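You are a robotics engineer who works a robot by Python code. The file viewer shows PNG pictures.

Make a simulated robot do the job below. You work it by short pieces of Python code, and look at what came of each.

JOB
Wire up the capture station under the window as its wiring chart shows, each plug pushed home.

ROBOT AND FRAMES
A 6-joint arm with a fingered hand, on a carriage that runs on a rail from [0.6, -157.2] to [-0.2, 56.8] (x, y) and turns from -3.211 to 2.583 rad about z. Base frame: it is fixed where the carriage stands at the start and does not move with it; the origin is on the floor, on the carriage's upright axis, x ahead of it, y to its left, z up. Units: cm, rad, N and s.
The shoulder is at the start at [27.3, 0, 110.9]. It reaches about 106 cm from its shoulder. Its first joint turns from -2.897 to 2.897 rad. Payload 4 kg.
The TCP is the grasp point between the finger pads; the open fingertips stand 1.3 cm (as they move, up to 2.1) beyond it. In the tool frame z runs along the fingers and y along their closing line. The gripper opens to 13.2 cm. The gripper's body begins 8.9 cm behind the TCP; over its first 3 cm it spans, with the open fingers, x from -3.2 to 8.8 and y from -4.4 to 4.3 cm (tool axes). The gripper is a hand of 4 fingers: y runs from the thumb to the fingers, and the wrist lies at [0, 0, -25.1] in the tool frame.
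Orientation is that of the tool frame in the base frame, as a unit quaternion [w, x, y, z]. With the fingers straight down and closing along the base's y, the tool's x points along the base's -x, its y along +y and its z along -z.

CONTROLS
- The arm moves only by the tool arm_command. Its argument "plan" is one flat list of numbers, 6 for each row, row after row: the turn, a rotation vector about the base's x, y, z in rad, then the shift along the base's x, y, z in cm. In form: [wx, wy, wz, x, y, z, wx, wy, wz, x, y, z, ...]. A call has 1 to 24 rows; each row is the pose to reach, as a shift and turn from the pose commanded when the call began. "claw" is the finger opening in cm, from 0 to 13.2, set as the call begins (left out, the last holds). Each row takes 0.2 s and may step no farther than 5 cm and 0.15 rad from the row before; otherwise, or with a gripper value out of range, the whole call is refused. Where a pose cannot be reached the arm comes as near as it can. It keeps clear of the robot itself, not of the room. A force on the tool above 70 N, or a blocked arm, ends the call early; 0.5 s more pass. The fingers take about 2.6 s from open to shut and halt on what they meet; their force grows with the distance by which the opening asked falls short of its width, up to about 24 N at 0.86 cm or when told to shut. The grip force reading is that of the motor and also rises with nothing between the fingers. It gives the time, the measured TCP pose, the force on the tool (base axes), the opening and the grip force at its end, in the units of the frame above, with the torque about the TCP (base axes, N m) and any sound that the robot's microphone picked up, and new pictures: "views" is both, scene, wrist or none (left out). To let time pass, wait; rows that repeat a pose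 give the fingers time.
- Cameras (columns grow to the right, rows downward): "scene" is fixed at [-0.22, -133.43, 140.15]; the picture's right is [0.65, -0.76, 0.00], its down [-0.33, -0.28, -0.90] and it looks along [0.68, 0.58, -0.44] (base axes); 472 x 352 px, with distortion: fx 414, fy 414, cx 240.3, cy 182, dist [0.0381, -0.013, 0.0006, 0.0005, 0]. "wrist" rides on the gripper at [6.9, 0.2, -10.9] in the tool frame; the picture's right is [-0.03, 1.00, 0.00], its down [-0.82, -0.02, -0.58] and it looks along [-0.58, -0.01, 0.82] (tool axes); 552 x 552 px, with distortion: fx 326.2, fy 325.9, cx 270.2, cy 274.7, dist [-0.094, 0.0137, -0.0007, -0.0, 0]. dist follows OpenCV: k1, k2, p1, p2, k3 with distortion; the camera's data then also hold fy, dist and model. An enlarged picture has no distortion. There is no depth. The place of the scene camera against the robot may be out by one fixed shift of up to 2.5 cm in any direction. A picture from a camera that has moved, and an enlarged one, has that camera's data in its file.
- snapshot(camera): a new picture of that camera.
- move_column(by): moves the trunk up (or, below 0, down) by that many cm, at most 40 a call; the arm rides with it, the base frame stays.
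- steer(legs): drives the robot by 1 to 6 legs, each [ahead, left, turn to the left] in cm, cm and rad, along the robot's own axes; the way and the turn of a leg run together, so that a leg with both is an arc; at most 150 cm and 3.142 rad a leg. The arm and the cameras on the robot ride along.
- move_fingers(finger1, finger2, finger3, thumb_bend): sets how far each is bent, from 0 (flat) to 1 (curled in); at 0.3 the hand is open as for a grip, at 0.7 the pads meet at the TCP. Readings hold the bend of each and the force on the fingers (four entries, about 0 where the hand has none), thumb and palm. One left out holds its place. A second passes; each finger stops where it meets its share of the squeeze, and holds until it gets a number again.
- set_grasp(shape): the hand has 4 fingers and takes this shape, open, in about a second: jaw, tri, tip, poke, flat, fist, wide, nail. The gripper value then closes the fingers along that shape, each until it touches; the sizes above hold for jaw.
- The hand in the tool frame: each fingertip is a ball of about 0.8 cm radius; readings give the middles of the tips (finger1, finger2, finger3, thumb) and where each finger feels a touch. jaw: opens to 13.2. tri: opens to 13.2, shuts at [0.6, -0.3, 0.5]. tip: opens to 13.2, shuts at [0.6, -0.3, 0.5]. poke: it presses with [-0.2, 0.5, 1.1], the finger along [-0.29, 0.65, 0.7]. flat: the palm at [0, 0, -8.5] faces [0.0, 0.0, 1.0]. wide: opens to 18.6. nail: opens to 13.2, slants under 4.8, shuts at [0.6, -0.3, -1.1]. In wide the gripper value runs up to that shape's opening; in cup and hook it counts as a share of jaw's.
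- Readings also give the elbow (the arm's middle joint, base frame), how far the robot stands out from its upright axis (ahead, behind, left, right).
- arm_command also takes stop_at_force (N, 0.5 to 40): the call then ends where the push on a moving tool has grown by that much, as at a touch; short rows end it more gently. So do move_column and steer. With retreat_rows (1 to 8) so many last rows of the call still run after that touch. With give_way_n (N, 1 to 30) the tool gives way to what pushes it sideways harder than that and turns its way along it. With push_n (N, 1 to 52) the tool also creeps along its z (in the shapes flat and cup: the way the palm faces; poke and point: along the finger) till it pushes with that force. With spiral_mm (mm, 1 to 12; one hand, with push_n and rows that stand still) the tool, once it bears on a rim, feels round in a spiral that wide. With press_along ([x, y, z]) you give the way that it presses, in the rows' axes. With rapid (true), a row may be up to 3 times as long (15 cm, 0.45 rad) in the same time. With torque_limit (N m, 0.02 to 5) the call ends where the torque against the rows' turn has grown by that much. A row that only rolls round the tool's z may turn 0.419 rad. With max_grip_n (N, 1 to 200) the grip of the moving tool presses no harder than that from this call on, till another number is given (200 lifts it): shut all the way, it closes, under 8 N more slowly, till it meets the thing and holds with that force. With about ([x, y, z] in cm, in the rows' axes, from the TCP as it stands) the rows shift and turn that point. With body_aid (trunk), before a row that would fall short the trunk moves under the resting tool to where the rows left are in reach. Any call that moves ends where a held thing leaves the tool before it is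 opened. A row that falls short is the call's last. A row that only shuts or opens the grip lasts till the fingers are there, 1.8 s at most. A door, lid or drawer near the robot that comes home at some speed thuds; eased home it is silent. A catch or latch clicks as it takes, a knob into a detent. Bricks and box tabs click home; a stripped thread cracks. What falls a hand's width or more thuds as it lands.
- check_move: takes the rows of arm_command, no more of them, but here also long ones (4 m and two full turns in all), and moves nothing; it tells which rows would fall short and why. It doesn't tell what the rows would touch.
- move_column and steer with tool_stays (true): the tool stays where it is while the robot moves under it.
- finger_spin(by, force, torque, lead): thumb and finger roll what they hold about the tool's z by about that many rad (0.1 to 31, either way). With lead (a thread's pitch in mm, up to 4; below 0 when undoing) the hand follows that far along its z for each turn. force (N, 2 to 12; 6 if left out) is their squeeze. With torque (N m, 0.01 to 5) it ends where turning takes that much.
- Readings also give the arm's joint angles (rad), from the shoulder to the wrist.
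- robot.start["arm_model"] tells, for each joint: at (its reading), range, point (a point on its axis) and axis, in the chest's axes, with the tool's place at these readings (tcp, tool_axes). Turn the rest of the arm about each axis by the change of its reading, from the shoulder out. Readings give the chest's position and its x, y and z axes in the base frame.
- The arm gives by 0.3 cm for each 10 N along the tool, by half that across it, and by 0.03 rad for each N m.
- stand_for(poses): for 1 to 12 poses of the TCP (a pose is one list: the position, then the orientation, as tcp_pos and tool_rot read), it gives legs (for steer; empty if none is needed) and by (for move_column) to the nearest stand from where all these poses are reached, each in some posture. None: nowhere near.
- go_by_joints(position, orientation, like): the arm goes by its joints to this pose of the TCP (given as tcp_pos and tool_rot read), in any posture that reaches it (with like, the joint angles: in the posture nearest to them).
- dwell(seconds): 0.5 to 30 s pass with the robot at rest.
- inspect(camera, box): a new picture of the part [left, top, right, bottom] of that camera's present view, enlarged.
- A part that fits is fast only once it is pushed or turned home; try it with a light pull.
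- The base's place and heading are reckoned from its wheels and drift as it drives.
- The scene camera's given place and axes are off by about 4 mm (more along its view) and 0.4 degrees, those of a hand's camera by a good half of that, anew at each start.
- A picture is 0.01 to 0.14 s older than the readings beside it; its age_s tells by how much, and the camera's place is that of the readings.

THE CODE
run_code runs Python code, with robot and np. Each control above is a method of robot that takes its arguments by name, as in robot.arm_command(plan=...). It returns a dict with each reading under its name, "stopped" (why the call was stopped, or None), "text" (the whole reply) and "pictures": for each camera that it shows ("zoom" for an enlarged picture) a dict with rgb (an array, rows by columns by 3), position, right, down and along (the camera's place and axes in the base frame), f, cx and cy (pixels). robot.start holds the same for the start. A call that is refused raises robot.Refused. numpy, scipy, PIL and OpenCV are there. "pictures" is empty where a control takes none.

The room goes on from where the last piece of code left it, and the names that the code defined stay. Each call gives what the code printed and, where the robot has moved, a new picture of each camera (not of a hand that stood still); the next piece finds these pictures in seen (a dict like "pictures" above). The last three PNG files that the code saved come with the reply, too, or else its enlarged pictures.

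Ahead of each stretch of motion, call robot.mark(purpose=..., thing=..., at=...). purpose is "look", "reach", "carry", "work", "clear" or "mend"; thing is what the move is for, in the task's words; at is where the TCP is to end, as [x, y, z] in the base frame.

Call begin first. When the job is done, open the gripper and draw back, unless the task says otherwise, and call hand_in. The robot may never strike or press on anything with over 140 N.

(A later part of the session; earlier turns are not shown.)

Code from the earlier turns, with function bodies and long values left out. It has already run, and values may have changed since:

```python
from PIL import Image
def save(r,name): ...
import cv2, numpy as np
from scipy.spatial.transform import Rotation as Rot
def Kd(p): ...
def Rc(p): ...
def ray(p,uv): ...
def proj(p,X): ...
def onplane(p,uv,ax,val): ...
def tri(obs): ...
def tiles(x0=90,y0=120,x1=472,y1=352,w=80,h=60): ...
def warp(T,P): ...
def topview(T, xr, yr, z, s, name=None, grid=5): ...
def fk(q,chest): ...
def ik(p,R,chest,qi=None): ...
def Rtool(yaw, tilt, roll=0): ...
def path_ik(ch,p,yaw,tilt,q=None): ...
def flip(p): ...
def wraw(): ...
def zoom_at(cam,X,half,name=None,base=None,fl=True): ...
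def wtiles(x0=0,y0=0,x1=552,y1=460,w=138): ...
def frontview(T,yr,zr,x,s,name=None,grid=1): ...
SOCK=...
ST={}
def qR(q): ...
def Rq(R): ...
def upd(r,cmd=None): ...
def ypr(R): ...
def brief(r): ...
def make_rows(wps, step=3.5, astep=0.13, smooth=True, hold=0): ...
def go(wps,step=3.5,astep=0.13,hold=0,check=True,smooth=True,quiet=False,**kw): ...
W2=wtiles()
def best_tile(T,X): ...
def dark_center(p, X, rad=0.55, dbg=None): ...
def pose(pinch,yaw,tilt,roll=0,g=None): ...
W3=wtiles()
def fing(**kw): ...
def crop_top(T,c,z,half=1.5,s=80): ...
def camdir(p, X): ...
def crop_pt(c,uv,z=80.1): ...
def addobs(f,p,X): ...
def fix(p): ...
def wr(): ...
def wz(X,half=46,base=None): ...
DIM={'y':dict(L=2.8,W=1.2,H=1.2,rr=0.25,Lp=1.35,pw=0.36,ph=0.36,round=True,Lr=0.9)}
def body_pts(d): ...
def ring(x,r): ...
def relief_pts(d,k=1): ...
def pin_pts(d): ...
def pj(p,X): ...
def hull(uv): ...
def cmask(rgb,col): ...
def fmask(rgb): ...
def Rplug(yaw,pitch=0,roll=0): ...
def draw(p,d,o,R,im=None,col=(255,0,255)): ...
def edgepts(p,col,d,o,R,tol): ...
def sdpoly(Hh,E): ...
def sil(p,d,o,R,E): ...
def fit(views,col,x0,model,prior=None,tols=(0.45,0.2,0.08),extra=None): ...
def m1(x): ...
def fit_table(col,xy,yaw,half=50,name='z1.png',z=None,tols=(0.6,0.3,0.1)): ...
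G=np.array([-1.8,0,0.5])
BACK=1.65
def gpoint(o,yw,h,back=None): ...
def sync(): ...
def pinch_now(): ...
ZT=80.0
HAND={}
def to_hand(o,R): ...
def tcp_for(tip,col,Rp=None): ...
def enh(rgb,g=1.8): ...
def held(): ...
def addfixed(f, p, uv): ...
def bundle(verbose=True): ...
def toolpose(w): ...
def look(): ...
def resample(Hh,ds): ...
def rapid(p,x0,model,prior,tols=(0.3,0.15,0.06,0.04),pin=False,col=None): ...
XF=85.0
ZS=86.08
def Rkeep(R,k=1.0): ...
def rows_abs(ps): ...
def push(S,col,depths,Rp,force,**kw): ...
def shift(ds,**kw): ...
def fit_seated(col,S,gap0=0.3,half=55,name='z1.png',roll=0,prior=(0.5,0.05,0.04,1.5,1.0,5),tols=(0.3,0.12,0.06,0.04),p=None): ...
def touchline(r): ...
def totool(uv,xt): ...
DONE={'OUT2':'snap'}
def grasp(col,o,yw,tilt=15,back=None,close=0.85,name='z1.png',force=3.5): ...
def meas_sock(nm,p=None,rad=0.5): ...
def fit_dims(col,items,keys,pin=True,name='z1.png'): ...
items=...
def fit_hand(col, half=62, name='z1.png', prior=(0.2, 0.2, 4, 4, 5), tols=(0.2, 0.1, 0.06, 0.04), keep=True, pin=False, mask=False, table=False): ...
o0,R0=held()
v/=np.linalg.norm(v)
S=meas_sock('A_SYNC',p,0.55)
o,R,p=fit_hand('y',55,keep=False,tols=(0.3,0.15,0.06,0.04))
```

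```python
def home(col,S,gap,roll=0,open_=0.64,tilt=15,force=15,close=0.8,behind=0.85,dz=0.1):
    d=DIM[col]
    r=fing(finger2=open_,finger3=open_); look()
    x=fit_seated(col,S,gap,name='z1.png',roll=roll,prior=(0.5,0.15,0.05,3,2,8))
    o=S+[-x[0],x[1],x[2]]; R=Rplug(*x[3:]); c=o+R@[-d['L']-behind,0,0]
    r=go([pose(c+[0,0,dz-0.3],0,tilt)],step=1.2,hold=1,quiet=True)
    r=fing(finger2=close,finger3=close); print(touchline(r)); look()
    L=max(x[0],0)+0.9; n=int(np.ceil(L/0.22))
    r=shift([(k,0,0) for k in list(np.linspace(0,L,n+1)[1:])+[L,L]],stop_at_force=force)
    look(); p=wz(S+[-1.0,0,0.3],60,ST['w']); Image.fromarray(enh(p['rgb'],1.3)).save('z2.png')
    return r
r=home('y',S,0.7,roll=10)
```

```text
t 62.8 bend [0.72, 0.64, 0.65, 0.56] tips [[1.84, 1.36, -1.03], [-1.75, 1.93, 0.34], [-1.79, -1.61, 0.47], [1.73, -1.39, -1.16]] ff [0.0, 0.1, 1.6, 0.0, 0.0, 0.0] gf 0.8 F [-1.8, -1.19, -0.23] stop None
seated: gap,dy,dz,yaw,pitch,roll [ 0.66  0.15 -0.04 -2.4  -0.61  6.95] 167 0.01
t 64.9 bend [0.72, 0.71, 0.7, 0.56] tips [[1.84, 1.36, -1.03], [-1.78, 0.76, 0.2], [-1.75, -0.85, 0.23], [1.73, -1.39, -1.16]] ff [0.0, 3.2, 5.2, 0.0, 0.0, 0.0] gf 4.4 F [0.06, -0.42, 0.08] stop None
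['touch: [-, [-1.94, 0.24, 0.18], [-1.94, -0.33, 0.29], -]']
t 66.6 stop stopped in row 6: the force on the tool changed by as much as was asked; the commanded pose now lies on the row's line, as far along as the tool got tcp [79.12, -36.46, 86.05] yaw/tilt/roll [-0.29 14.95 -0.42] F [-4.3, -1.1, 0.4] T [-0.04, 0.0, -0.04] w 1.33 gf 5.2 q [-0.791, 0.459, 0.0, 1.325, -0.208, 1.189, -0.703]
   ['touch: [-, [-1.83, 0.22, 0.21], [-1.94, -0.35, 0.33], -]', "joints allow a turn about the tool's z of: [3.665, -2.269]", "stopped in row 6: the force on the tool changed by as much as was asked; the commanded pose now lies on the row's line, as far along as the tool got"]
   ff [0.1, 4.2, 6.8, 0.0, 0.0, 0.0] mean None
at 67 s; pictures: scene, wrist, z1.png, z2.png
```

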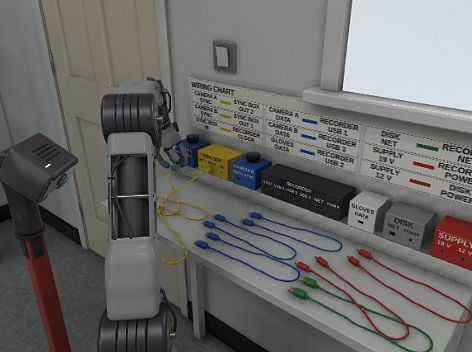

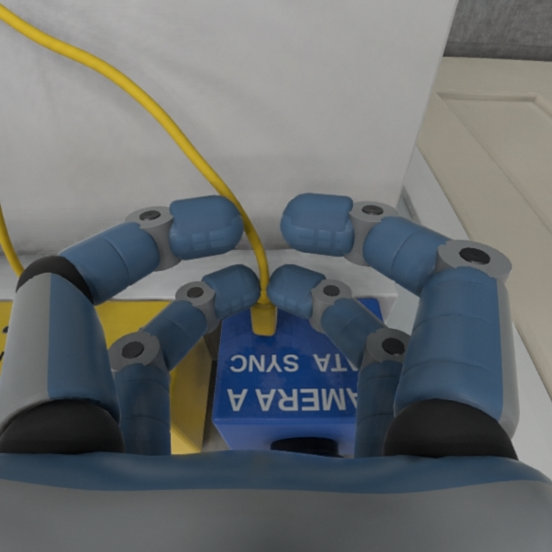

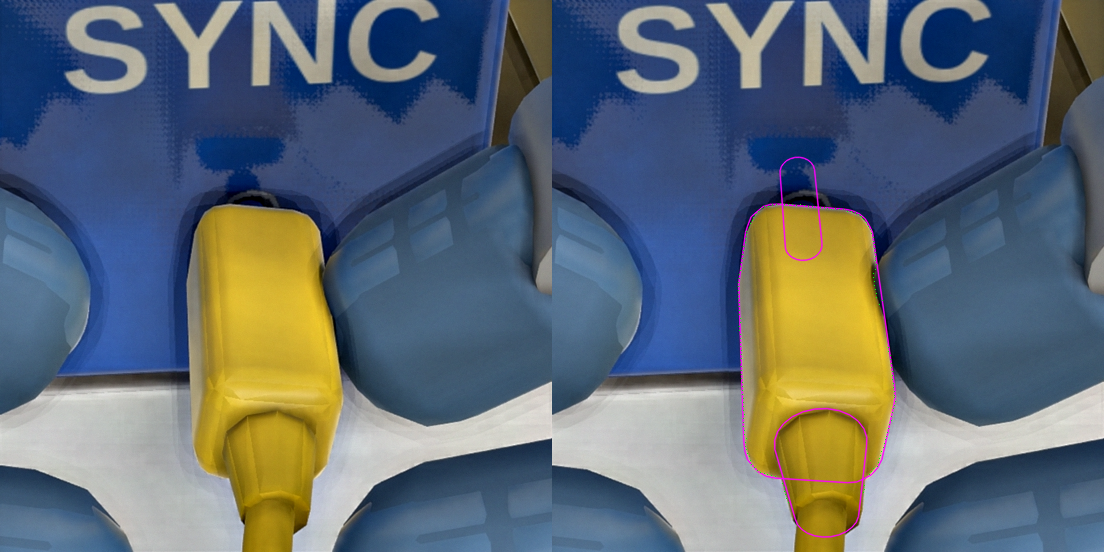

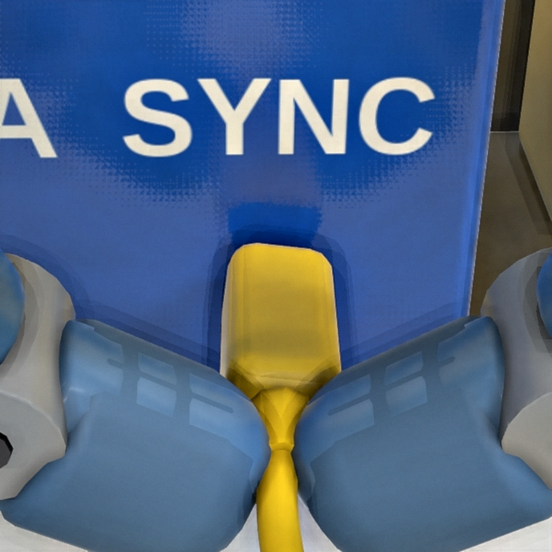

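```python
r=shift([(k,0,0) for k in (0.25,0.5,0.7,0.9,0.9,0.9)],stop_at_force=19)
look(); p=wz(S+[-1.0,0,0.3],60,ST['w']); Image.fromarray(enh(p['rgb'],1.3)).save('z2.png')
```

```text
t 67.9 stop None tcp [79.59, -36.46, 86.08] yaw/tilt/roll [-0.48 14.95 -0.17] F [-15.6, -2.6, 0.2] T [0.02, -0.01, -0.06] w 1.33 gf 7.3 q [-0.782, 0.468, 0.0, 1.314, -0.204, 1.187, -0.709]
   ['mean force: [-14.99, -1.48, -0.31]', 'touch: [-, [-1.82, 0.21, 0.19], [-2.02, -0.39, 0.33], -]', "joints allow a turn about the tool's z of: [3.665, -2.269]", 'heard: snap']
   ff [0.0, 5.5, 8.7, 0.0, 0.1, 0.0] mean [-14.99, -1.48, -0.31]
at 68 s; pictures: scene, wrist, z2.png
```

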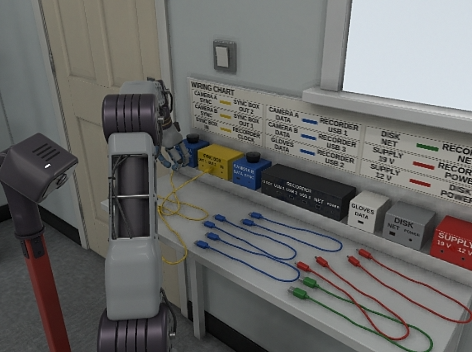

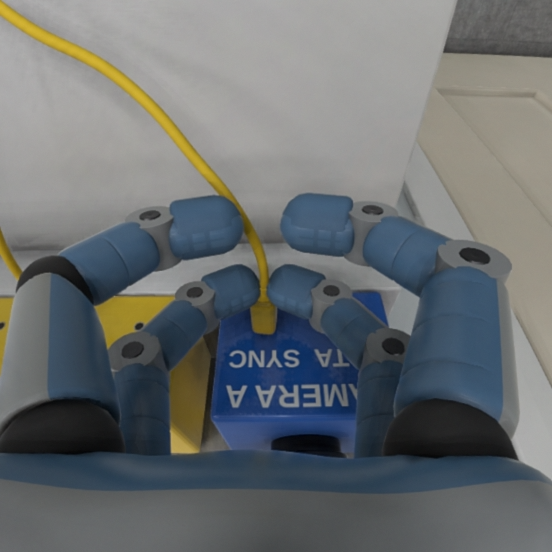

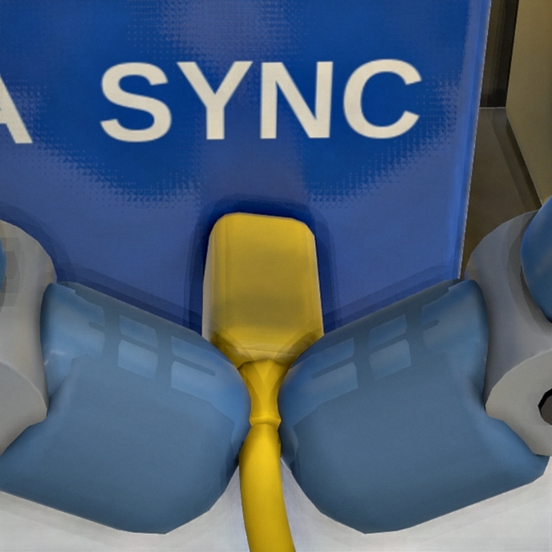

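```python
DONE['A_SYNC']='snap'
def fit_old(col,T,xy,yaw):
    d=DIM[col]; z=ZT+d['H']/2; p=flip(fix(best_tile(T,np.r_[xy,z]+Rplug(yaw)@[-1.4,0,0])))
    m=lambda x:(d,np.r_[x[:2],z],Rplug(x[2])); x,n,e=fit([p],col,[xy[0],xy[1],yaw],m,tols=(0.8,0.4,0.15)); print(x,n,round(e,3)); return np.r_[x[:2],z],x[2]
def fit_table(col,xy,yaw,half=50,name='z1.png',z=None,tols=(0.7,0.3,0.1)):
    d=DIM[col]; z=ZT+d['H']/2 if z is None else z
    o=np.r_[xy,z]; look(); p=wz(o+Rplug(yaw)@[-1.2,0,0],half,ST['w'])
    m=lambda x:(d,np.r_[x[:2],z],Rplug(x[2]))
    x,n,e=fit([p],col,[xy[0],xy[1],yaw],m,tols=tols)
    if name: Image.fromarray(draw(p,*m(x))).save(name)
    print('plug front',x[:2],'z',round(z,2),'yaw',round(x[2],1),n,round(e,3)); return np.r_[x[:2],z],x[2]
oY2r,yY2r=fit_old('y',W2,(69.4,-33.4),86); oY2f,yY2f=fit_old('y',W2,(65.0,-33),87)
def release(nm,open_=0.63):
    pn=ST['p']+ST['R']@G
    robot.mark(purpose='clear',thing='plug in '+nm,at=[float(v) for v in ST['p']+[-1,0,4]])
    r=fing(finger2=open_,finger3=open_); look(); pn=ST['p']+ST['R']@G
    return [(ST['p']+[-0.7,0,1.2],ST['R']),(ST['p']+[-1.2,0,4.0],ST['R'])]
wp=release('CAMERA A SYNC')
o,yw=oY2r,yY2r
robot.mark(purpose='reach',thing='rear plug of the second yellow cable',at=list(pose(gpoint(o,yw,1.0),yw,15)[0]))
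r=go(wp+[pose((73,-36,89),45,15),pose(gpoint(o,yw,6),yw-8,15),pose(gpoint(o,yw,3.3),yw,15)],step=2.2,astep=0.13,hold=1)
o,yw=fit_table('y',o[:2],yw,60,'z1.png')
```

```text
[ 69.44 -33.76  83.79] [107] 0.031
[ 65.01 -33.32  85.57] [108] 0.035
t 69.2 bend [0.72, 0.63, 0.63, 0.57] tips [[1.84, 1.36, -1.03], [-1.87, 1.98, 0.52], [-1.8, -2.03, 0.4], [1.73, -1.39, -1.16]] ff [0.0, 0.0, 0.0, 0.0, 0.0, 0.0] gf 0.0 F [-3.29, -0.46, -0.16] stop None
t 72.5 stop None tcp [69.19, -37.32, 83.29] yaw/tilt/roll [84.1  15.22 -0.11] F [-0.2, 0.9, 0.2] T [0.02, -0.04, 0.03] w 1.32 gf 0.0 q [-0.749, 0.274, 0.0, 1.682, 0.202, 0.991, -2.374]
   ["joints allow a turn about the tool's z of: [5.236, -0.524]"]
plug front [ 69.41 -33.55] z 80.59 yaw 84.3 [263] 0.019
at 73 s; pictures: scene, wrist, z1.png
```

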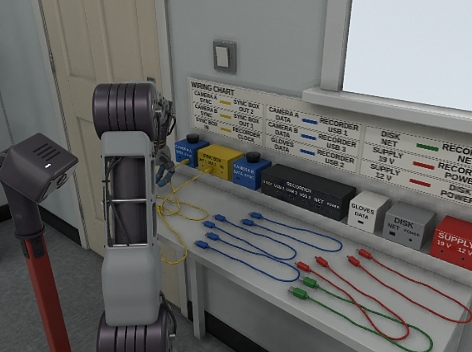

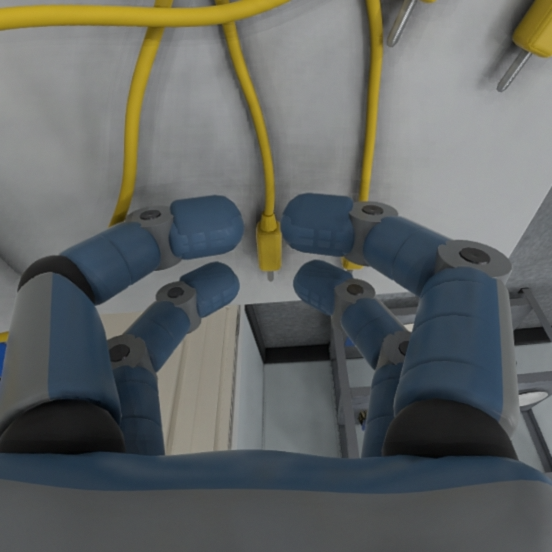

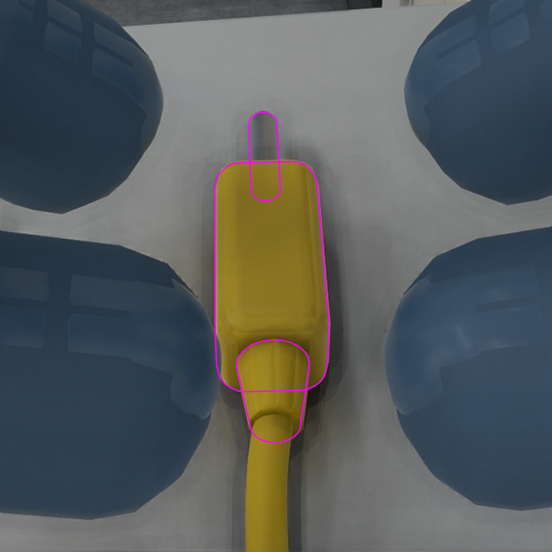

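```python
s=save(robot.inspect(camera='scene',box=[140,140,260,230]),'z1.png')
s=save(robot.inspect(camera='scene',box=[140,180,260,270]),'z2.png')
```

```text
at 73 s; pictures: z1.png, z2.png
```

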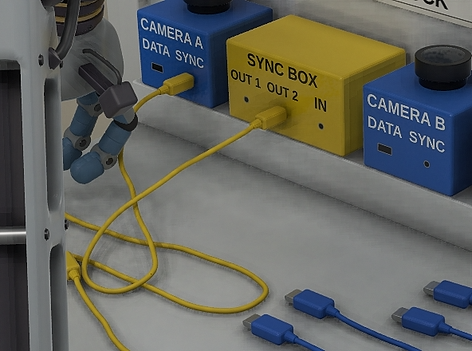

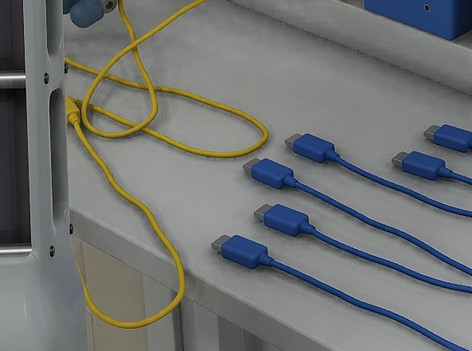

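```python
def grasp(col,o,yw,tilt=15,back=None,close=0.85,name='z1.png',force=2.5,up=0.1):
    HAND['back']=back or BACK
    rows=make_rows([pose(gpoint(o,yw,0.6,back),yw,tilt)],step=0.45)
    # side error is taken out in the first rows
    n=len(rows); k=np.minimum(1,np.arange(1,n+1)/max(1,n//2)); rows[:,:5]=rows[-1,:5]*k[:,None]
    rows=np.vstack([rows,rows[-1]+[0,0,0,0,0,up]])
    r=robot.arm_command(plan=[float(x) for x in rows.ravel()],stop_at_force=force,retreat_rows=1); upd(r)
    print('down: stop',bool(r['stopped']),'F',r['ft_force'],'ff',r['finger forces'],touchline(r),'q',r['joint angles']); look()
    pn=ST['p']+ST['R']@G; print('pinch',pn,'want',gpoint(o,yw,1.0,back))
    if pn[2]>ZT+1.35: print('TOO HIGH'); return None,None,None
    r=fing(finger2=close,finger3=close); print(touchline(r)); look()
    HAND['o'],HAND['R']=to_hand(o,Rplug(yw))
    return fit_hand(col,62,name,prior=(0.25,0.3,4,1.5,8),mask=True,table=True,pin=DIM[col]['round'])
o,R,p=grasp('y',o,yw)
```

```text
down: stop True F [-0.9, -1.4, 1.7] ff [0.0, 0.9, 0.9, 0.0, 0.0, 0.0] ['touch: [-, [-1.5, 1.86, 1.55], [-1.39, -1.84, 1.56], -]'] q [-0.754, 0.295, 0.0, 1.712, 0.208, 0.948, -2.377]
pinch [ 69.21 -35.28  81.08] want [ 69.24 -35.19  81.  ]
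t 75.5 bend [0.72, 0.68, 0.68, 0.56] tips [[1.84, 1.36, -1.03], [-1.77, 1.23, 0.29], [-1.8, -1.18, 0.36], [1.73, -1.39, -1.16]] ff [0.0, 3.9, 3.9, 0.0, 0.0, 0.0] gf 3.7 F [-0.18, -0.32, 0.79] stop None
['touch: [-, [-1.8, 0.61, 0.34], [-1.88, -0.64, 0.29], -]']
in hand: change [ 0.04  0.08 -0.34  1.67 -0.89] n 130 err 0.011 | tip [ 69.49 -32.14  80.68] yaw,pitch,roll [84.    1.67 -0.89]
at 76 s; pictures: scene, wrist, z1.png
```

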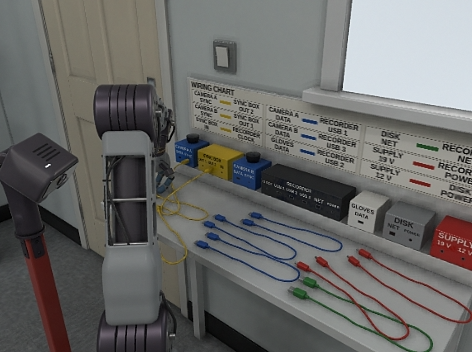

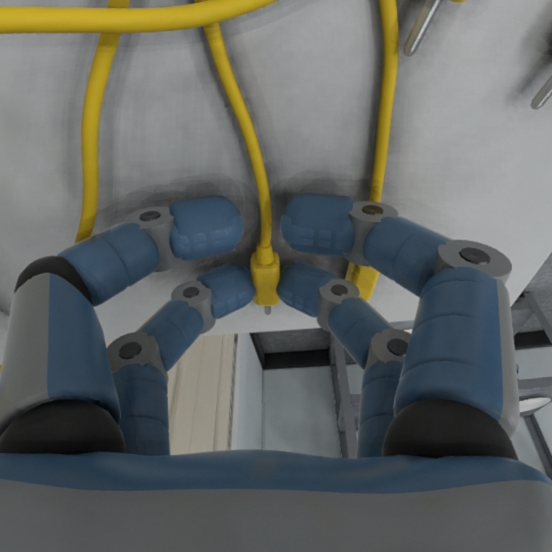

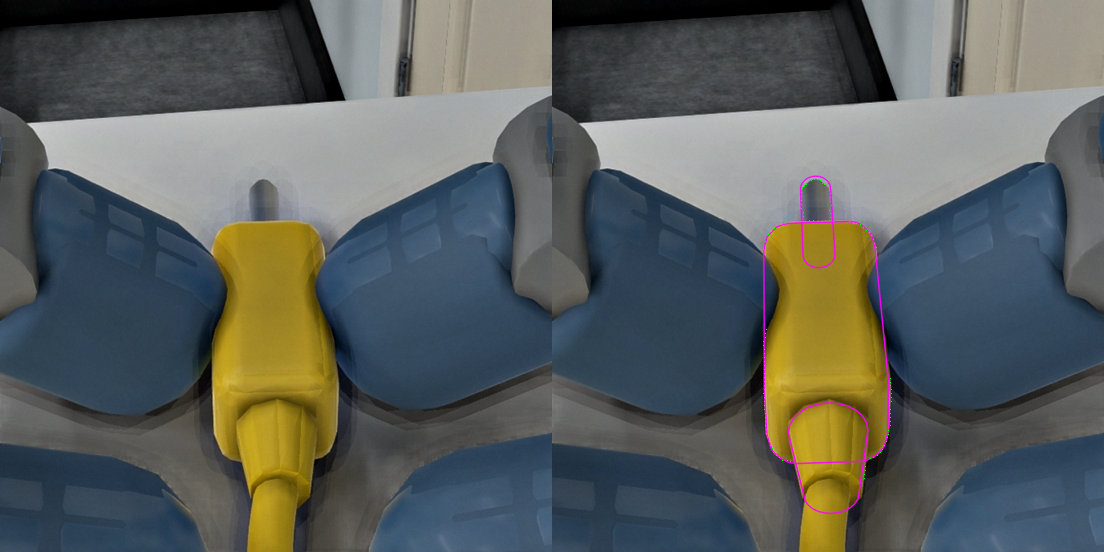

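```python
r=fing(finger2=0.85,finger3=0.85); print(touchline(r))
o,R,p=fit_hand('y',62,'z2.png',pin=True)
def carry(col,nm,via,gap=0.8,step=2.2,Rp=None,lift=3.5,mask=True,half=55,rad=0.55):
    o,R=held(); Rp=(Rkeep(R) if DIM[col]['round'] else np.eye(3)) if Rp is None else Rp
    S=np.array([XF,SOCK[nm],ZS])
    robot.mark(purpose='carry',thing={'y':'yellow','b':'blue','g':'green','r':'red'}[col]+' plug to '+NAME[nm],at=[float(v) for v in tcp_for(S+[DIM[col]['Lp'],0,0],col,Rp)[0]])
    wp=([(ST['p']+[0,0,lift],ST['R'])] if lift else [])+via+[tcp_for(S+[-gap-1.8,0,0.3],col,Rp),tcp_for(S+[-gap,0,0],col,Rp)]
    r=go(wp,step=step,astep=0.13,hold=1)
    if r is None: return None
    print(r['finger forces'])
    o,R,p=fit_hand(col,half,pin=DIM[col]['round'],mask=False,tols=(0.3,0.15,0.06,0.04))
    return o,R,p
NAME={'A_DATA':'CAMERA A DATA','A_SYNC':'CAMERA A SYNC','OUT1':'SYNC BOX OUT 1','OUT2':'SYNC BOX OUT 2','IN':'SYNC BOX IN','B_DATA':'CAMERA B DATA','B_SYNC':'CAMERA B SYNC','CLOCK':'RECORDER CLOCK','USB1':'RECORDER USB 1','USB2':'RECORDER USB 2','USB3':'RECORDER USB 3','R_NET':'RECORDER NET','R_POW':'RECORDER POWER','GLOVES':'GLOVES DATA','D_NET':'DISK NET','D_POW':'DISK POWER','19V':'SUPPLY 19 V','12V':'SUPPLY 12 V'}
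print(r['finger forces'])
```

```text
t 76.4 bend [0.72, 0.69, 0.69, 0.56] tips [[1.84, 1.36, -1.03], [-1.77, 1.23, 0.29], [-1.81, -1.09, 0.3], [1.73, -1.39, -1.16]] ff [0.1, 7.5, 7.5, 0.0, 0.0, 0.0] gf 7.1 F [-0.31, 0.08, 0.03] stop None
['touch: [-, [-1.75, 0.64, 0.3], [-1.83, -0.6, 0.3], -]']
in hand: change [ 0.01  0.   -0.02  0.48 -0.08] n 125 err 0.011 | tip [ 69.49 -32.14  80.73] yaw,pitch,roll [83.98  2.16 -0.97]
[0.1, 7.5, 7.5, 0.0, 0.0, 0.0]
at 76 s; pictures: scene, wrist, z2.png
```

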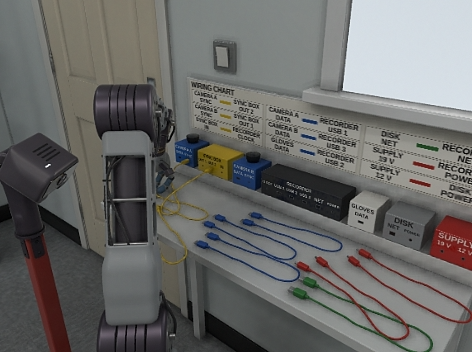

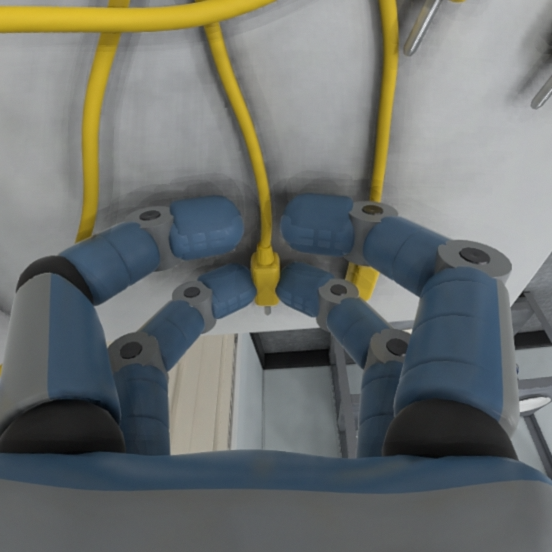

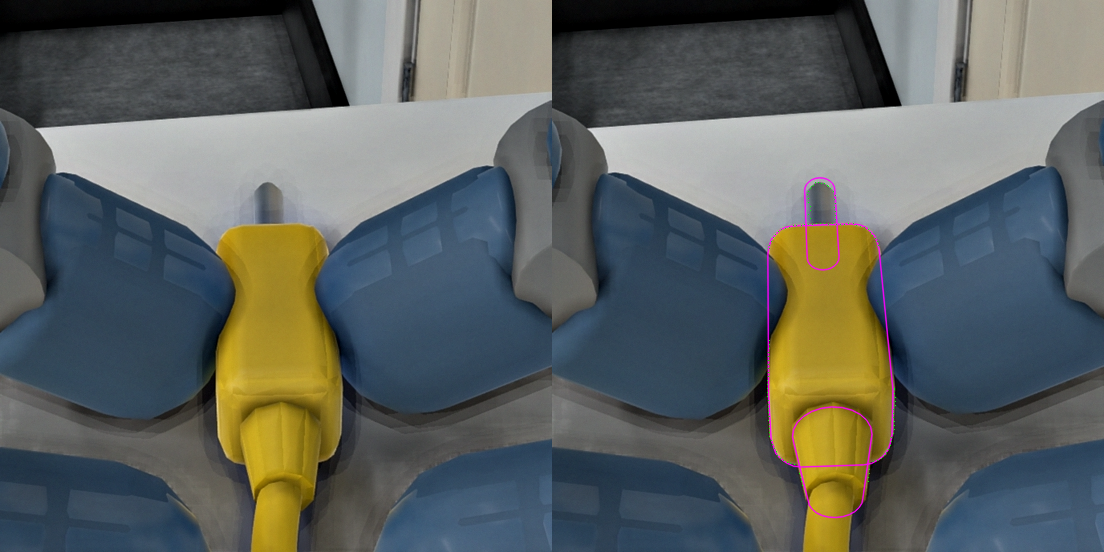

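```python
def fit_hand(col,half=62,name='z1.png',prior=(0.2,0.2,4,4,5),tols=(0.2,0.1,0.06,0.04),keep=True,pin=False,mask=False,table=False,sd=0.003):
    look(); d=DIM[col]; o0,R0=held(); piv=np.array([-HAND.get('back',BACK),0,0]); c0=o0+R0@piv
    p=wz(o0+R0@[-0.3,0,0],half,ST['w'])
    v=np.array([0,0,1.]) if table else (p['position']-c0)/np.linalg.norm(c0-p['position'])
    e2=R0[:,1]-v*(R0[:,1]@v); e2/=np.linalg.norm(e2); e1=np.cross(e2,v); e1*=np.sign(e1@R0[:,0])
    def m(x):
        R=R0@Rplug(*x[2:5]); return d,c0+e1*x[0]+e2*x[1]+v*x[5]-R@piv,R
    x=np.zeros(6); prior=np.r_[prior,sd]
    if mask:
        x,n,e=fit([p],col,x,m,prior=np.r_[prior[:5]*2,0.003],tols=(0.6,0.3,0.12)); tols=(0.08,0.05,0.04)
    x,E,e=rapid(p,x,m,prior,tols,pin)
    _,o,R=m(x)
    if name:
        im=draw(p,d,o,R,enh(p['rgb'],1.4))
        for u,v_ in E: im[int(v_+.5),int(u+.5)]=(0,255,0)
        Image.fromarray(np.hstack([enh(p['rgb'],1.4),im])).save(name)
    e_=Rot.from_matrix(R).as_euler('ZYX',degrees=True)
    t=np.array(ST['r']['fingertips']); mid=ST['p']+ST['R']@((t[1]+t[2])/2)
    print('in hand: change',x,'n',len(E),'err',round(e,3),'| tip',o+R@[d['Lp'],0,0],'yaw,pitch,roll',e_*[1,-1,1],'tips in plug frame',R.T@(mid-o))
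    if keep: HAND['o'],HAND['R']=to_hand(o,R)
    return o,R,p
o,R,p=fit_hand('y',50,'z2.png',pin=True,sd=0.2)
```

```text
in hand: change [ 0.01 -0.   -0.   -1.53  0.41  0.16] n 154 err 0.01 | tip [ 69.48 -32.25  80.76] yaw,pitch,roll [83.95  0.63 -0.56] tips in plug frame [-1.46  0.06  0.4 ]
at 76 s; pictures: z2.png
```

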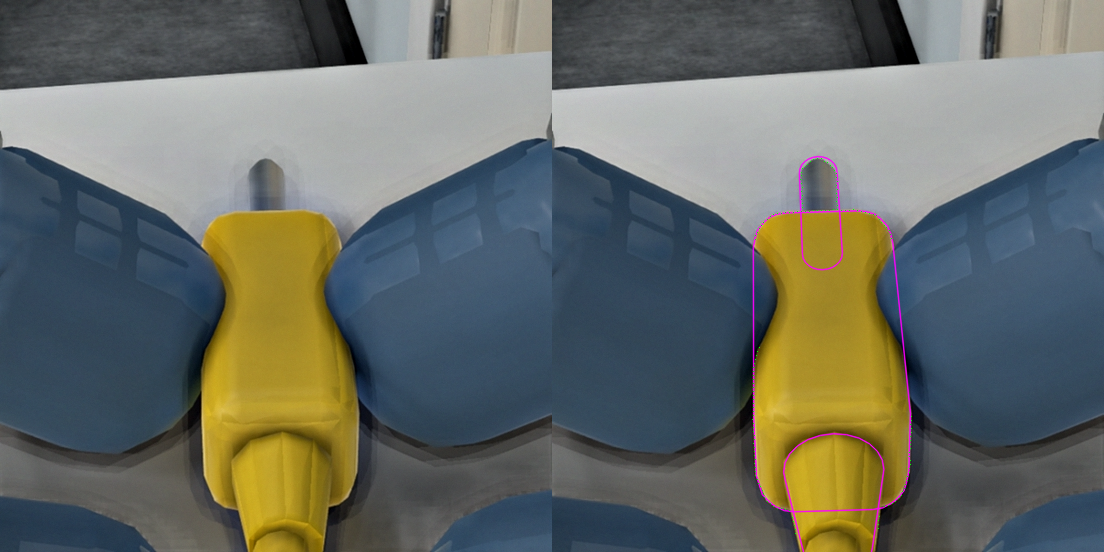

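```python
o,R,p=carry('y','B_SYNC',[pose((70,-40,89),60,15),pose((73,-52,90),22,15)],step=2.4)
S=meas_sock('B_SYNC',p,0.6)
s=save(robot.inspect(camera='scene',box=[130,150,280,262]),'z2.png')
```

```text
t 80.1 stop None tcp [79.57, -62.95, 86.49] yaw/tilt/roll [ 0.34 14.25 -0.04] F [-0.1, 0.0, -0.3] T [0.0, 0.01, -0.03] w 1.32 gf 7.6 q [-0.358, 0.115, 0.0, 1.803, -0.105, 0.995, -1.159]
   ['touch: [-, [-1.82, 0.61, 0.29], [-1.93, -0.62, 0.27], -]', "joints allow a turn about the tool's z of: [4.014, -1.745]"]
[0.0, 7.8, 7.5, 0.0, 0.0, 0.0]
in hand: change [ 0.03  0.02 -2.56  0.92  1.25 -0.  ] n 136 err 0.009 | tip [ 84.14 -63.05  86.2 ] yaw,pitch,roll [-2.29  1.08  0.53] tips in plug frame [-1.48  0.05  0.37]
socket B_SYNC [ 85.   -62.82  86.01] size [0.47 0.46]
at 82 s; pictures: scene, wrist, z1.png, z2.png
```

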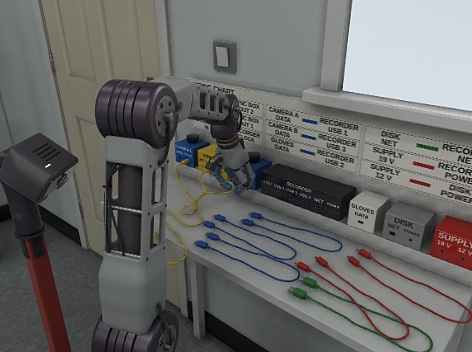

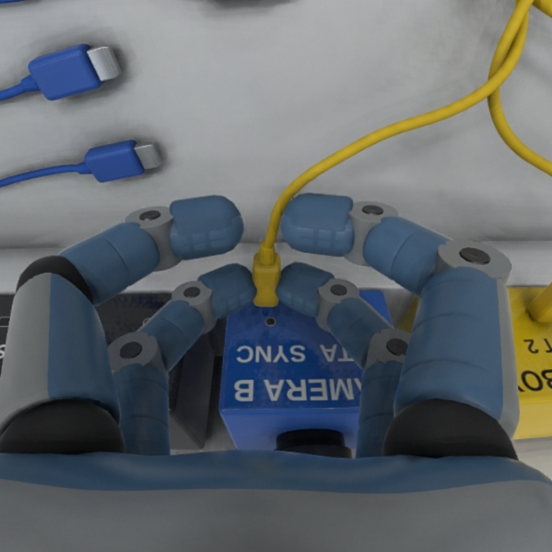

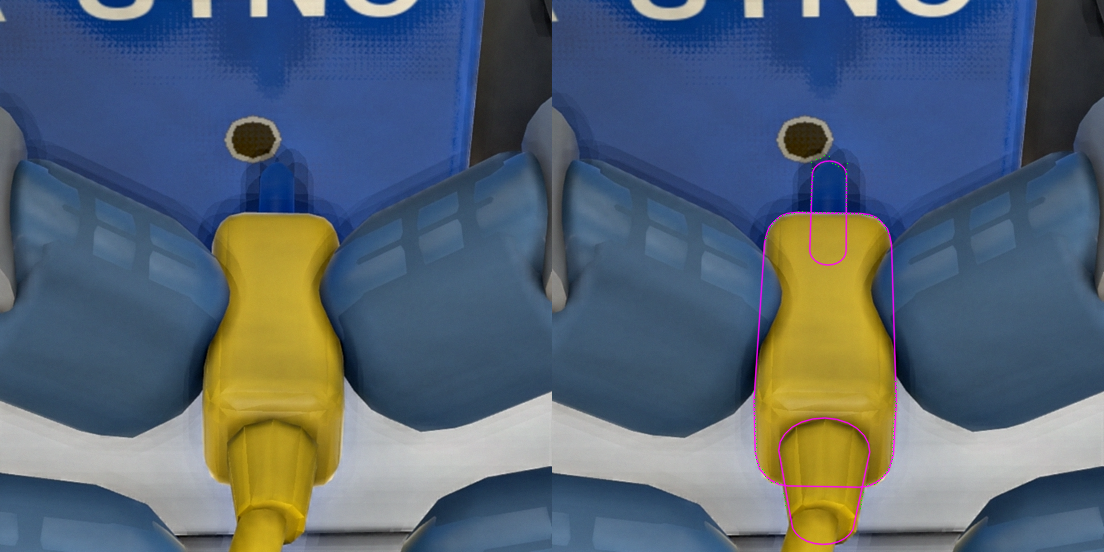

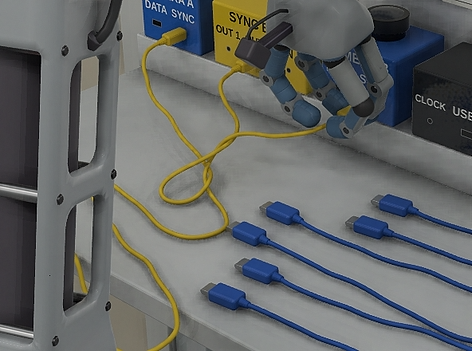

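```python
def insert(col,nm,S,R,depth=1.25,force=9,start=-0.55):
    Rp=Rkeep(R) if DIM[col]['round'] else np.eye(3)
    robot.mark(purpose='work',thing='push the plug home in '+NAME[nm],at=[float(v) for v in tcp_for(S+[DIM[col]['Lp'],0,0],col,Rp)[0]])
    ds=[start,start*0.6,start*0.3,0.05]+list(np.linspace(0.05,depth,max(2,int(np.ceil(depth/0.3)))+1)[1:])
    r=push(S,col,ds,Rp,force)
    o,R,p=fit_hand(col,55,keep=False,tols=(0.3,0.15,0.06,0.04))
    return o,R
o,R=insert('y','B_SYNC',S,R)
```

```text
t 84.4 stop None tcp [81.38, -62.84, 86.2] yaw/tilt/roll [ 2.54 12.99  0.06] F [-7.9, -0.1, 2.7] T [-0.01, -0.09, 0.02] w 1.32 gf 8.2 q [-0.337, 0.162, 0.0, 1.747, -0.08, 1.018, -1.23]
   ['touch: [-, [-1.85, 0.57, 0.35], [-1.83, -0.56, 0.26], -]', "joints allow a turn about the tool's z of: [4.189, -1.745]"]
   ff [0.0, 8.9, 9.0, 0.0, 0.0, 0.0] mean None
in hand: change [-0.05  0.02 -0.87  3.42 -0.52  0.  ] n 115 err 0.008 | tip [ 85.94 -62.71  86.19] yaw,pitch,roll [-0.88  3.37 -0.01] tips in plug frame [-1.42  0.03  0.4 ]
at 84 s; pictures: scene, wrist, z1.png
```

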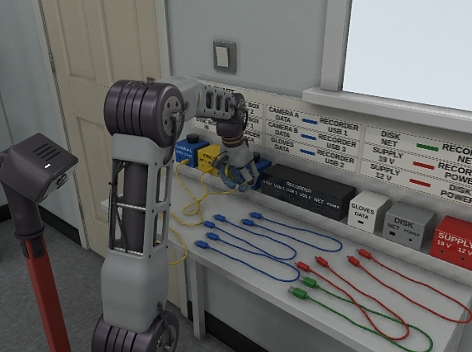

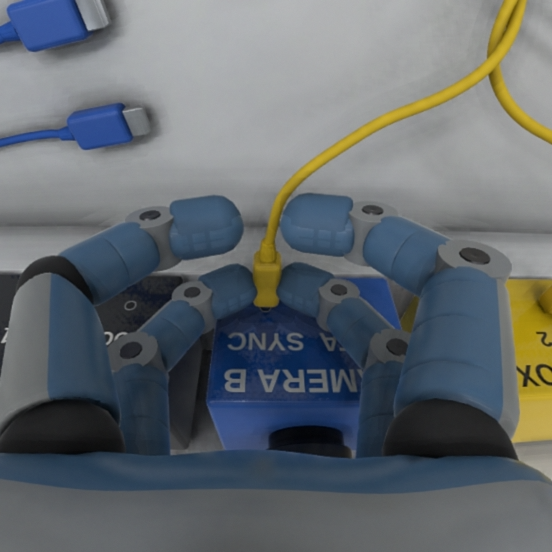

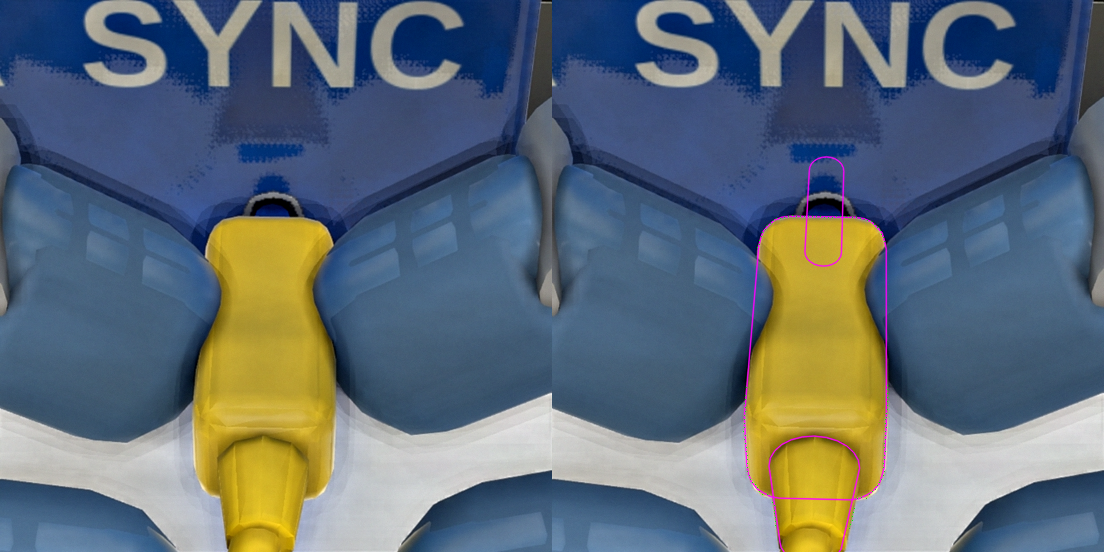

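```python
def home(col,S,gap,roll=0,open_=0.635,tilt=15,force=23,close=0.8,behind=0.85,dz=0.1,extra=1.15):
    d=DIM[col]
    r=fing(finger2=open_,finger3=open_); look()
    x=fit_seated(col,S,gap,name='z1.png',roll=roll,prior=(0.5,0.15,0.05,3,2,8))
    o=S+[-x[0],x[1],x[2]]; R=Rplug(*x[3:]); c=o+R@[-d['L']-behind,0,0]
    r=go([pose(c+[0,0,dz-0.3],0,tilt)],step=1.2,hold=1,quiet=True)
    r=fing(finger2=close,finger3=close); print(touchline(r)); look()
    L=max(x[0],0.2)+extra; n=int(np.ceil(L/0.25))
    r=shift([(k,0,0) for k in list(np.linspace(0,L,n+1)[1:])+[L,L]],stop_at_force=force)
    look(); p=wz(S+[-1.0,0,0.3],60,ST['w']); Image.fromarray(enh(p['rgb'],1.3)).save('z2.png')
    print('SNAP' if 'heard' in r['text'] else 'NO SOUND')
    return r
r=home('y',S+[0,0.08,0.1],0.6)
```

```text
t 85.6 bend [0.72, 0.63, 0.63, 0.56] tips [[1.84, 1.36, -1.03], [-1.77, 1.99, 0.45], [-1.76, -2.03, 0.5], [1.73, -1.39, -1.16]] ff [0.1, 0.0, 0.1, 0.0, 0.1, 0.0] gf 0.0 F [-1.41, 0.08, 0.24] stop None
seated: gap,dy,dz,yaw,pitch,roll [ 0.4  -0.02  0.06 -1.08  0.71  0.61] 184 0.011
t 87.5 bend [0.72, 0.71, 0.71, 0.56] tips [[1.84, 1.36, -1.03], [-1.77, 0.95, 0.1], [-1.85, -0.95, 0.07], [1.73, -1.39, -1.16]] ff [0.0, 4.7, 5.4, 0.0, 0.0, 0.0] gf 5.3 F [-0.24, -0.1, 0.06] stop None
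['touch: [-, [-1.9, 0.3, 0.11], [-1.94, -0.24, 0.07], -]']
t 89.6 stop stopped in row 8: the force on the tool changed by as much as was asked; the commanded pose now lies on the row's line, as far along as the tool got tcp [79.8, -62.78, 85.76] yaw/tilt/roll [-0.03 14.48 -0.23] F [-4.8, -0.5, 1.0] T [0.01, -0.06, -0.02] w 1.3 gf 8.5 q [-0.363, 0.126, 0.0, 1.812, -0.115, 0.974, -1.141]
   ['touch: [-, [-2.0, 0.43, 0.14], [-2.03, -0.35, 0.09], -]', "joints allow a turn about the tool's z of: [4.014, -1.745]", 'heard: snap', "stopped in row 8: the force on the tool changed by as much as was asked; the commanded pose now lies on the row's line, as far along as the tool got"]
   ff [0.0, 8.2, 8.4, 0.1, 0.1, 0.0] mean None
SNAP
at 90 s; pictures: scene, wrist, z1.png, z2.png
```

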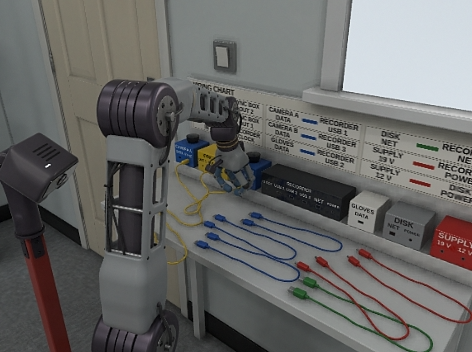

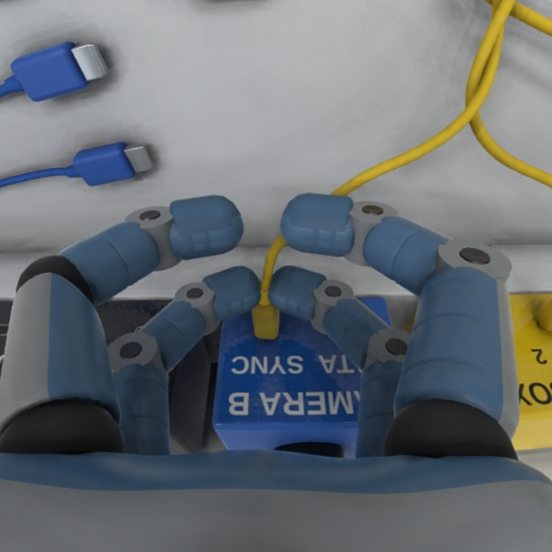

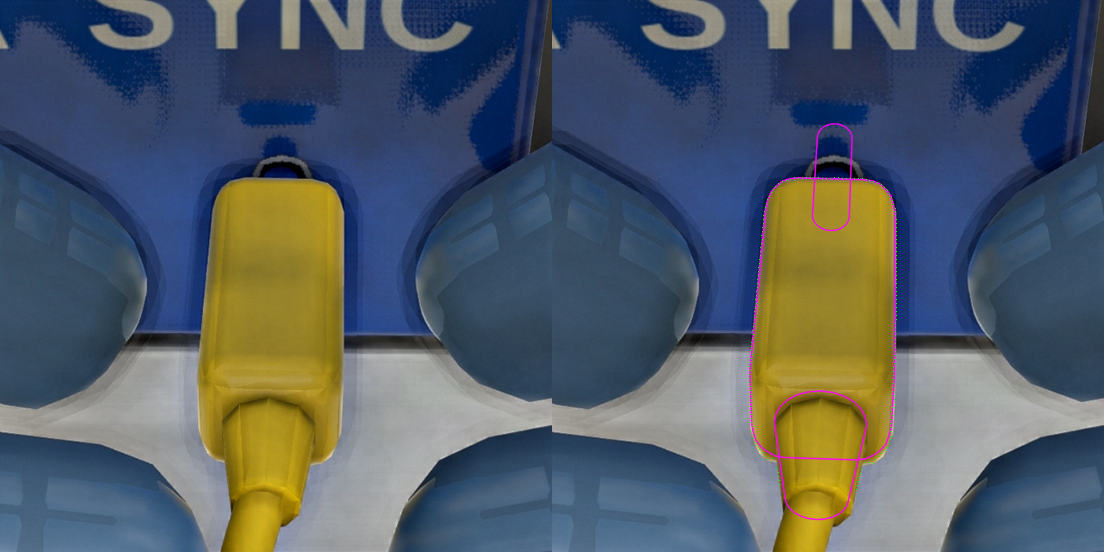

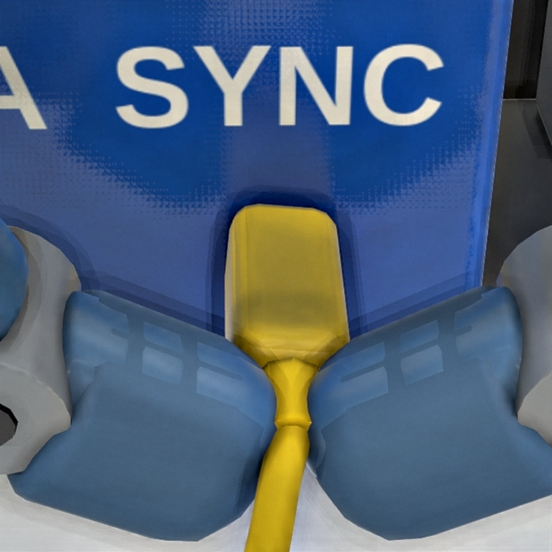

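```python
DONE['B_SYNC']='snap'
wp=release('CAMERA B SYNC')
o,yw=oY2f,yY2f
robot.mark(purpose='reach',thing='other plug of the second yellow cable',at=list(pose(gpoint(o,yw,1.0),yw,15)[0]))
r=go(wp+[pose((74,-53,92),30,15),pose((66,-39,90),80,15)],step=2.8,astep=0.13,hold=1)
def wtop(xr,yr,s=20,z=80.6,name='top.png',grid=5):
    T=[fix(p) for p in wtiles(w=184)]; topview(T,xr,yr,z,s,name,grid); return T
look(); W4=wtop((54,88),(-65,-25),26)
```

```text
t 90.9 bend [0.72, 0.63, 0.63, 0.57] tips [[1.84, 1.36, -1.03], [-1.75, 2.0, 0.49], [-1.77, -1.93, 0.47], [1.73, -1.39, -1.16]] ff [0.0, 0.0, 0.0, 0.0, 0.0, 0.1] gf 0.1 F [-1.34, -0.13, 0.23] stop None
t 93.9 stop None tcp [65.65, -40.49, 89.94] yaw/tilt/roll [79.86 14.77  0.09] F [-0.1, 0.9, -0.2] T [0.01, 0.02, -0.01] w 1.29 gf 0.1 q [-0.756, 0.127, 0.0, 1.695, 0.169, 1.115, -2.257]
   ["joints allow a turn about the tool's z of: [5.236, -0.698]"]
at 94 s; pictures: scene, wrist, top.png
```

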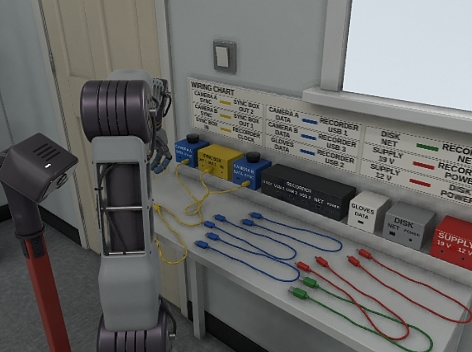

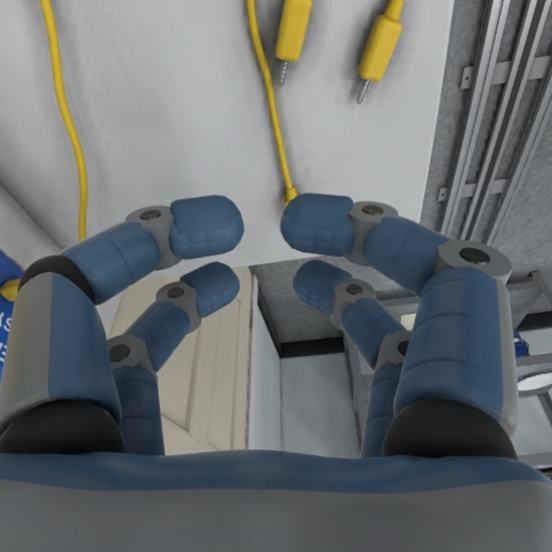

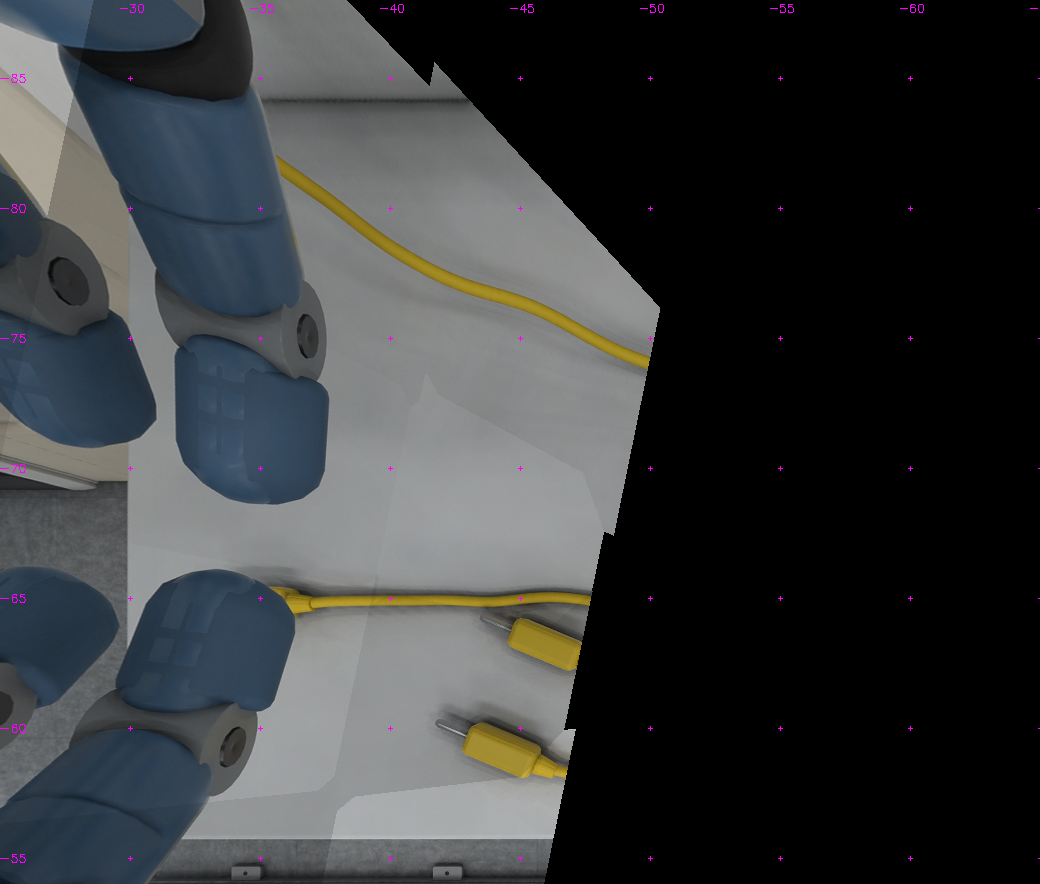

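```python
def grasp(col,o,yw,tilt=15,back=None,close=(0.73,0.85),name='z2.png',force=2.5,up=0.1):
    HAND['back']=back or BACK; d=DIM[col]
    rows=make_rows([pose(gpoint(o,yw,0.6,back),yw,tilt)],step=0.45)
    n=len(rows); k=np.minimum(1,np.arange(1,n+1)/max(1,n//2)); rows[:,:5]=rows[-1,:5]*k[:,None]
    rows=np.vstack([rows,rows[-1]+[0,0,0,0,0,up]])
    r=robot.arm_command(plan=[float(x) for x in rows.ravel()],stop_at_force=force,retreat_rows=1); upd(r)
    print('down: stop',bool(r['stopped']),'F',r['ft_force'],'ff',r['finger forces'],touchline(r),'q',r['joint angles']); look()
    pn=ST['p']+ST['R']@G; print('pinch',pn,'want',gpoint(o,yw,1.0,back))
    if pn[2]>ZT+1.35: print('TOO HIGH'); return None,None,None
    for c in close: r=fing(finger2=c,finger3=c)
    print(touchline(r)); look()
    t=np.array(r['fingertips']); rise=np.clip(0.47-(t[1,2]+t[2,2])/2,0,0.3)
    HAND['o'],HAND['R']=to_hand(o+[0,0,rise],Rplug(yw))
    return fit_hand(col,55,name,prior=(0.25,0.3,4,2,8),mask=True,table=True,pin=d['round'],sd=0.05)
def hover(col,o,yw,wp=[],h=3.3,step=2.2,tilt=15,back=None,half=60):
    r=go(wp+[pose(gpoint(o,yw,h,back),yw,tilt)],step=step,astep=0.13,hold=1)
    return fit_table(col,o[:2],yw,half,'z1.png')
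o,yw=hover('y',np.array([65.05,-33.35,80.6]),86)
o,R,p=grasp('y',o,yw)
```

```text
t 95.1 stop None tcp [64.99, -36.79, 83.39] yaw/tilt/roll [86.32 15.29  0.  ] F [0.0, 0.8, 0.4] T [0.01, 0.02, 0.03] w 1.29 gf 0.0 q [-0.808, 0.218, 0.0, 1.758, 0.206, 0.969, -2.356]
   ["joints allow a turn about the tool's z of: [5.236, -0.524]"]
plug front [ 64.96 -33.23] z 80.59 yaw 88.4 [283] 0.022
down: stop True F [0.1, 0.1, 1.6] ff [0.0, 0.2, 1.5, 0.0, 0.0, 0.0] ['touch: [-, -, [-1.38, -1.87, 1.47], -]'] q [-0.806, 0.237, 0.0, 1.796, 0.215, 0.92, -2.403]
pinch [ 65.07 -35.03  80.84] want [ 64.91 -34.88  81.  ]
t 98.2 bend [0.72, 0.7, 0.66, 0.53] tips [[1.84, 1.36, -1.03], [-1.76, 0.89, 0.35], [-1.82, -1.49, 0.48], [1.73, -1.39, -1.16]] ff [0.0, 4.9, 5.0, 0.1, 0.1, 0.0] gf 5.1 F [-0.18, 0.05, 0.45] stop None
t 99.1 bend [0.72, 0.7, 0.66, 0.99] tips [[1.84, 1.36, -1.03], [-1.76, 0.89, 0.35], [-1.79, -1.37, 0.47], [1.73, -1.39, -1.16]] ff [0.0, 7.9, 8.1, 0.1, 0.0, 0.0] gf 8.3 F [0.0, -0.14, 0.08] stop None
['touch: [-, [-1.85, 0.37, 0.35], [-1.82, -0.97, 0.5], -]']
in hand: change [-0.35 -0.23 -0.42 -0.46  3.68  0.01] n 125 err 0.009 | tip [ 65.24 -32.21  80.64] yaw,pitch,roll [88.   -0.46  3.68] tips in plug frame [-1.71  0.06  0.42]
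at 99 s; pictures: scene, wrist, z1.png, z2.png
```

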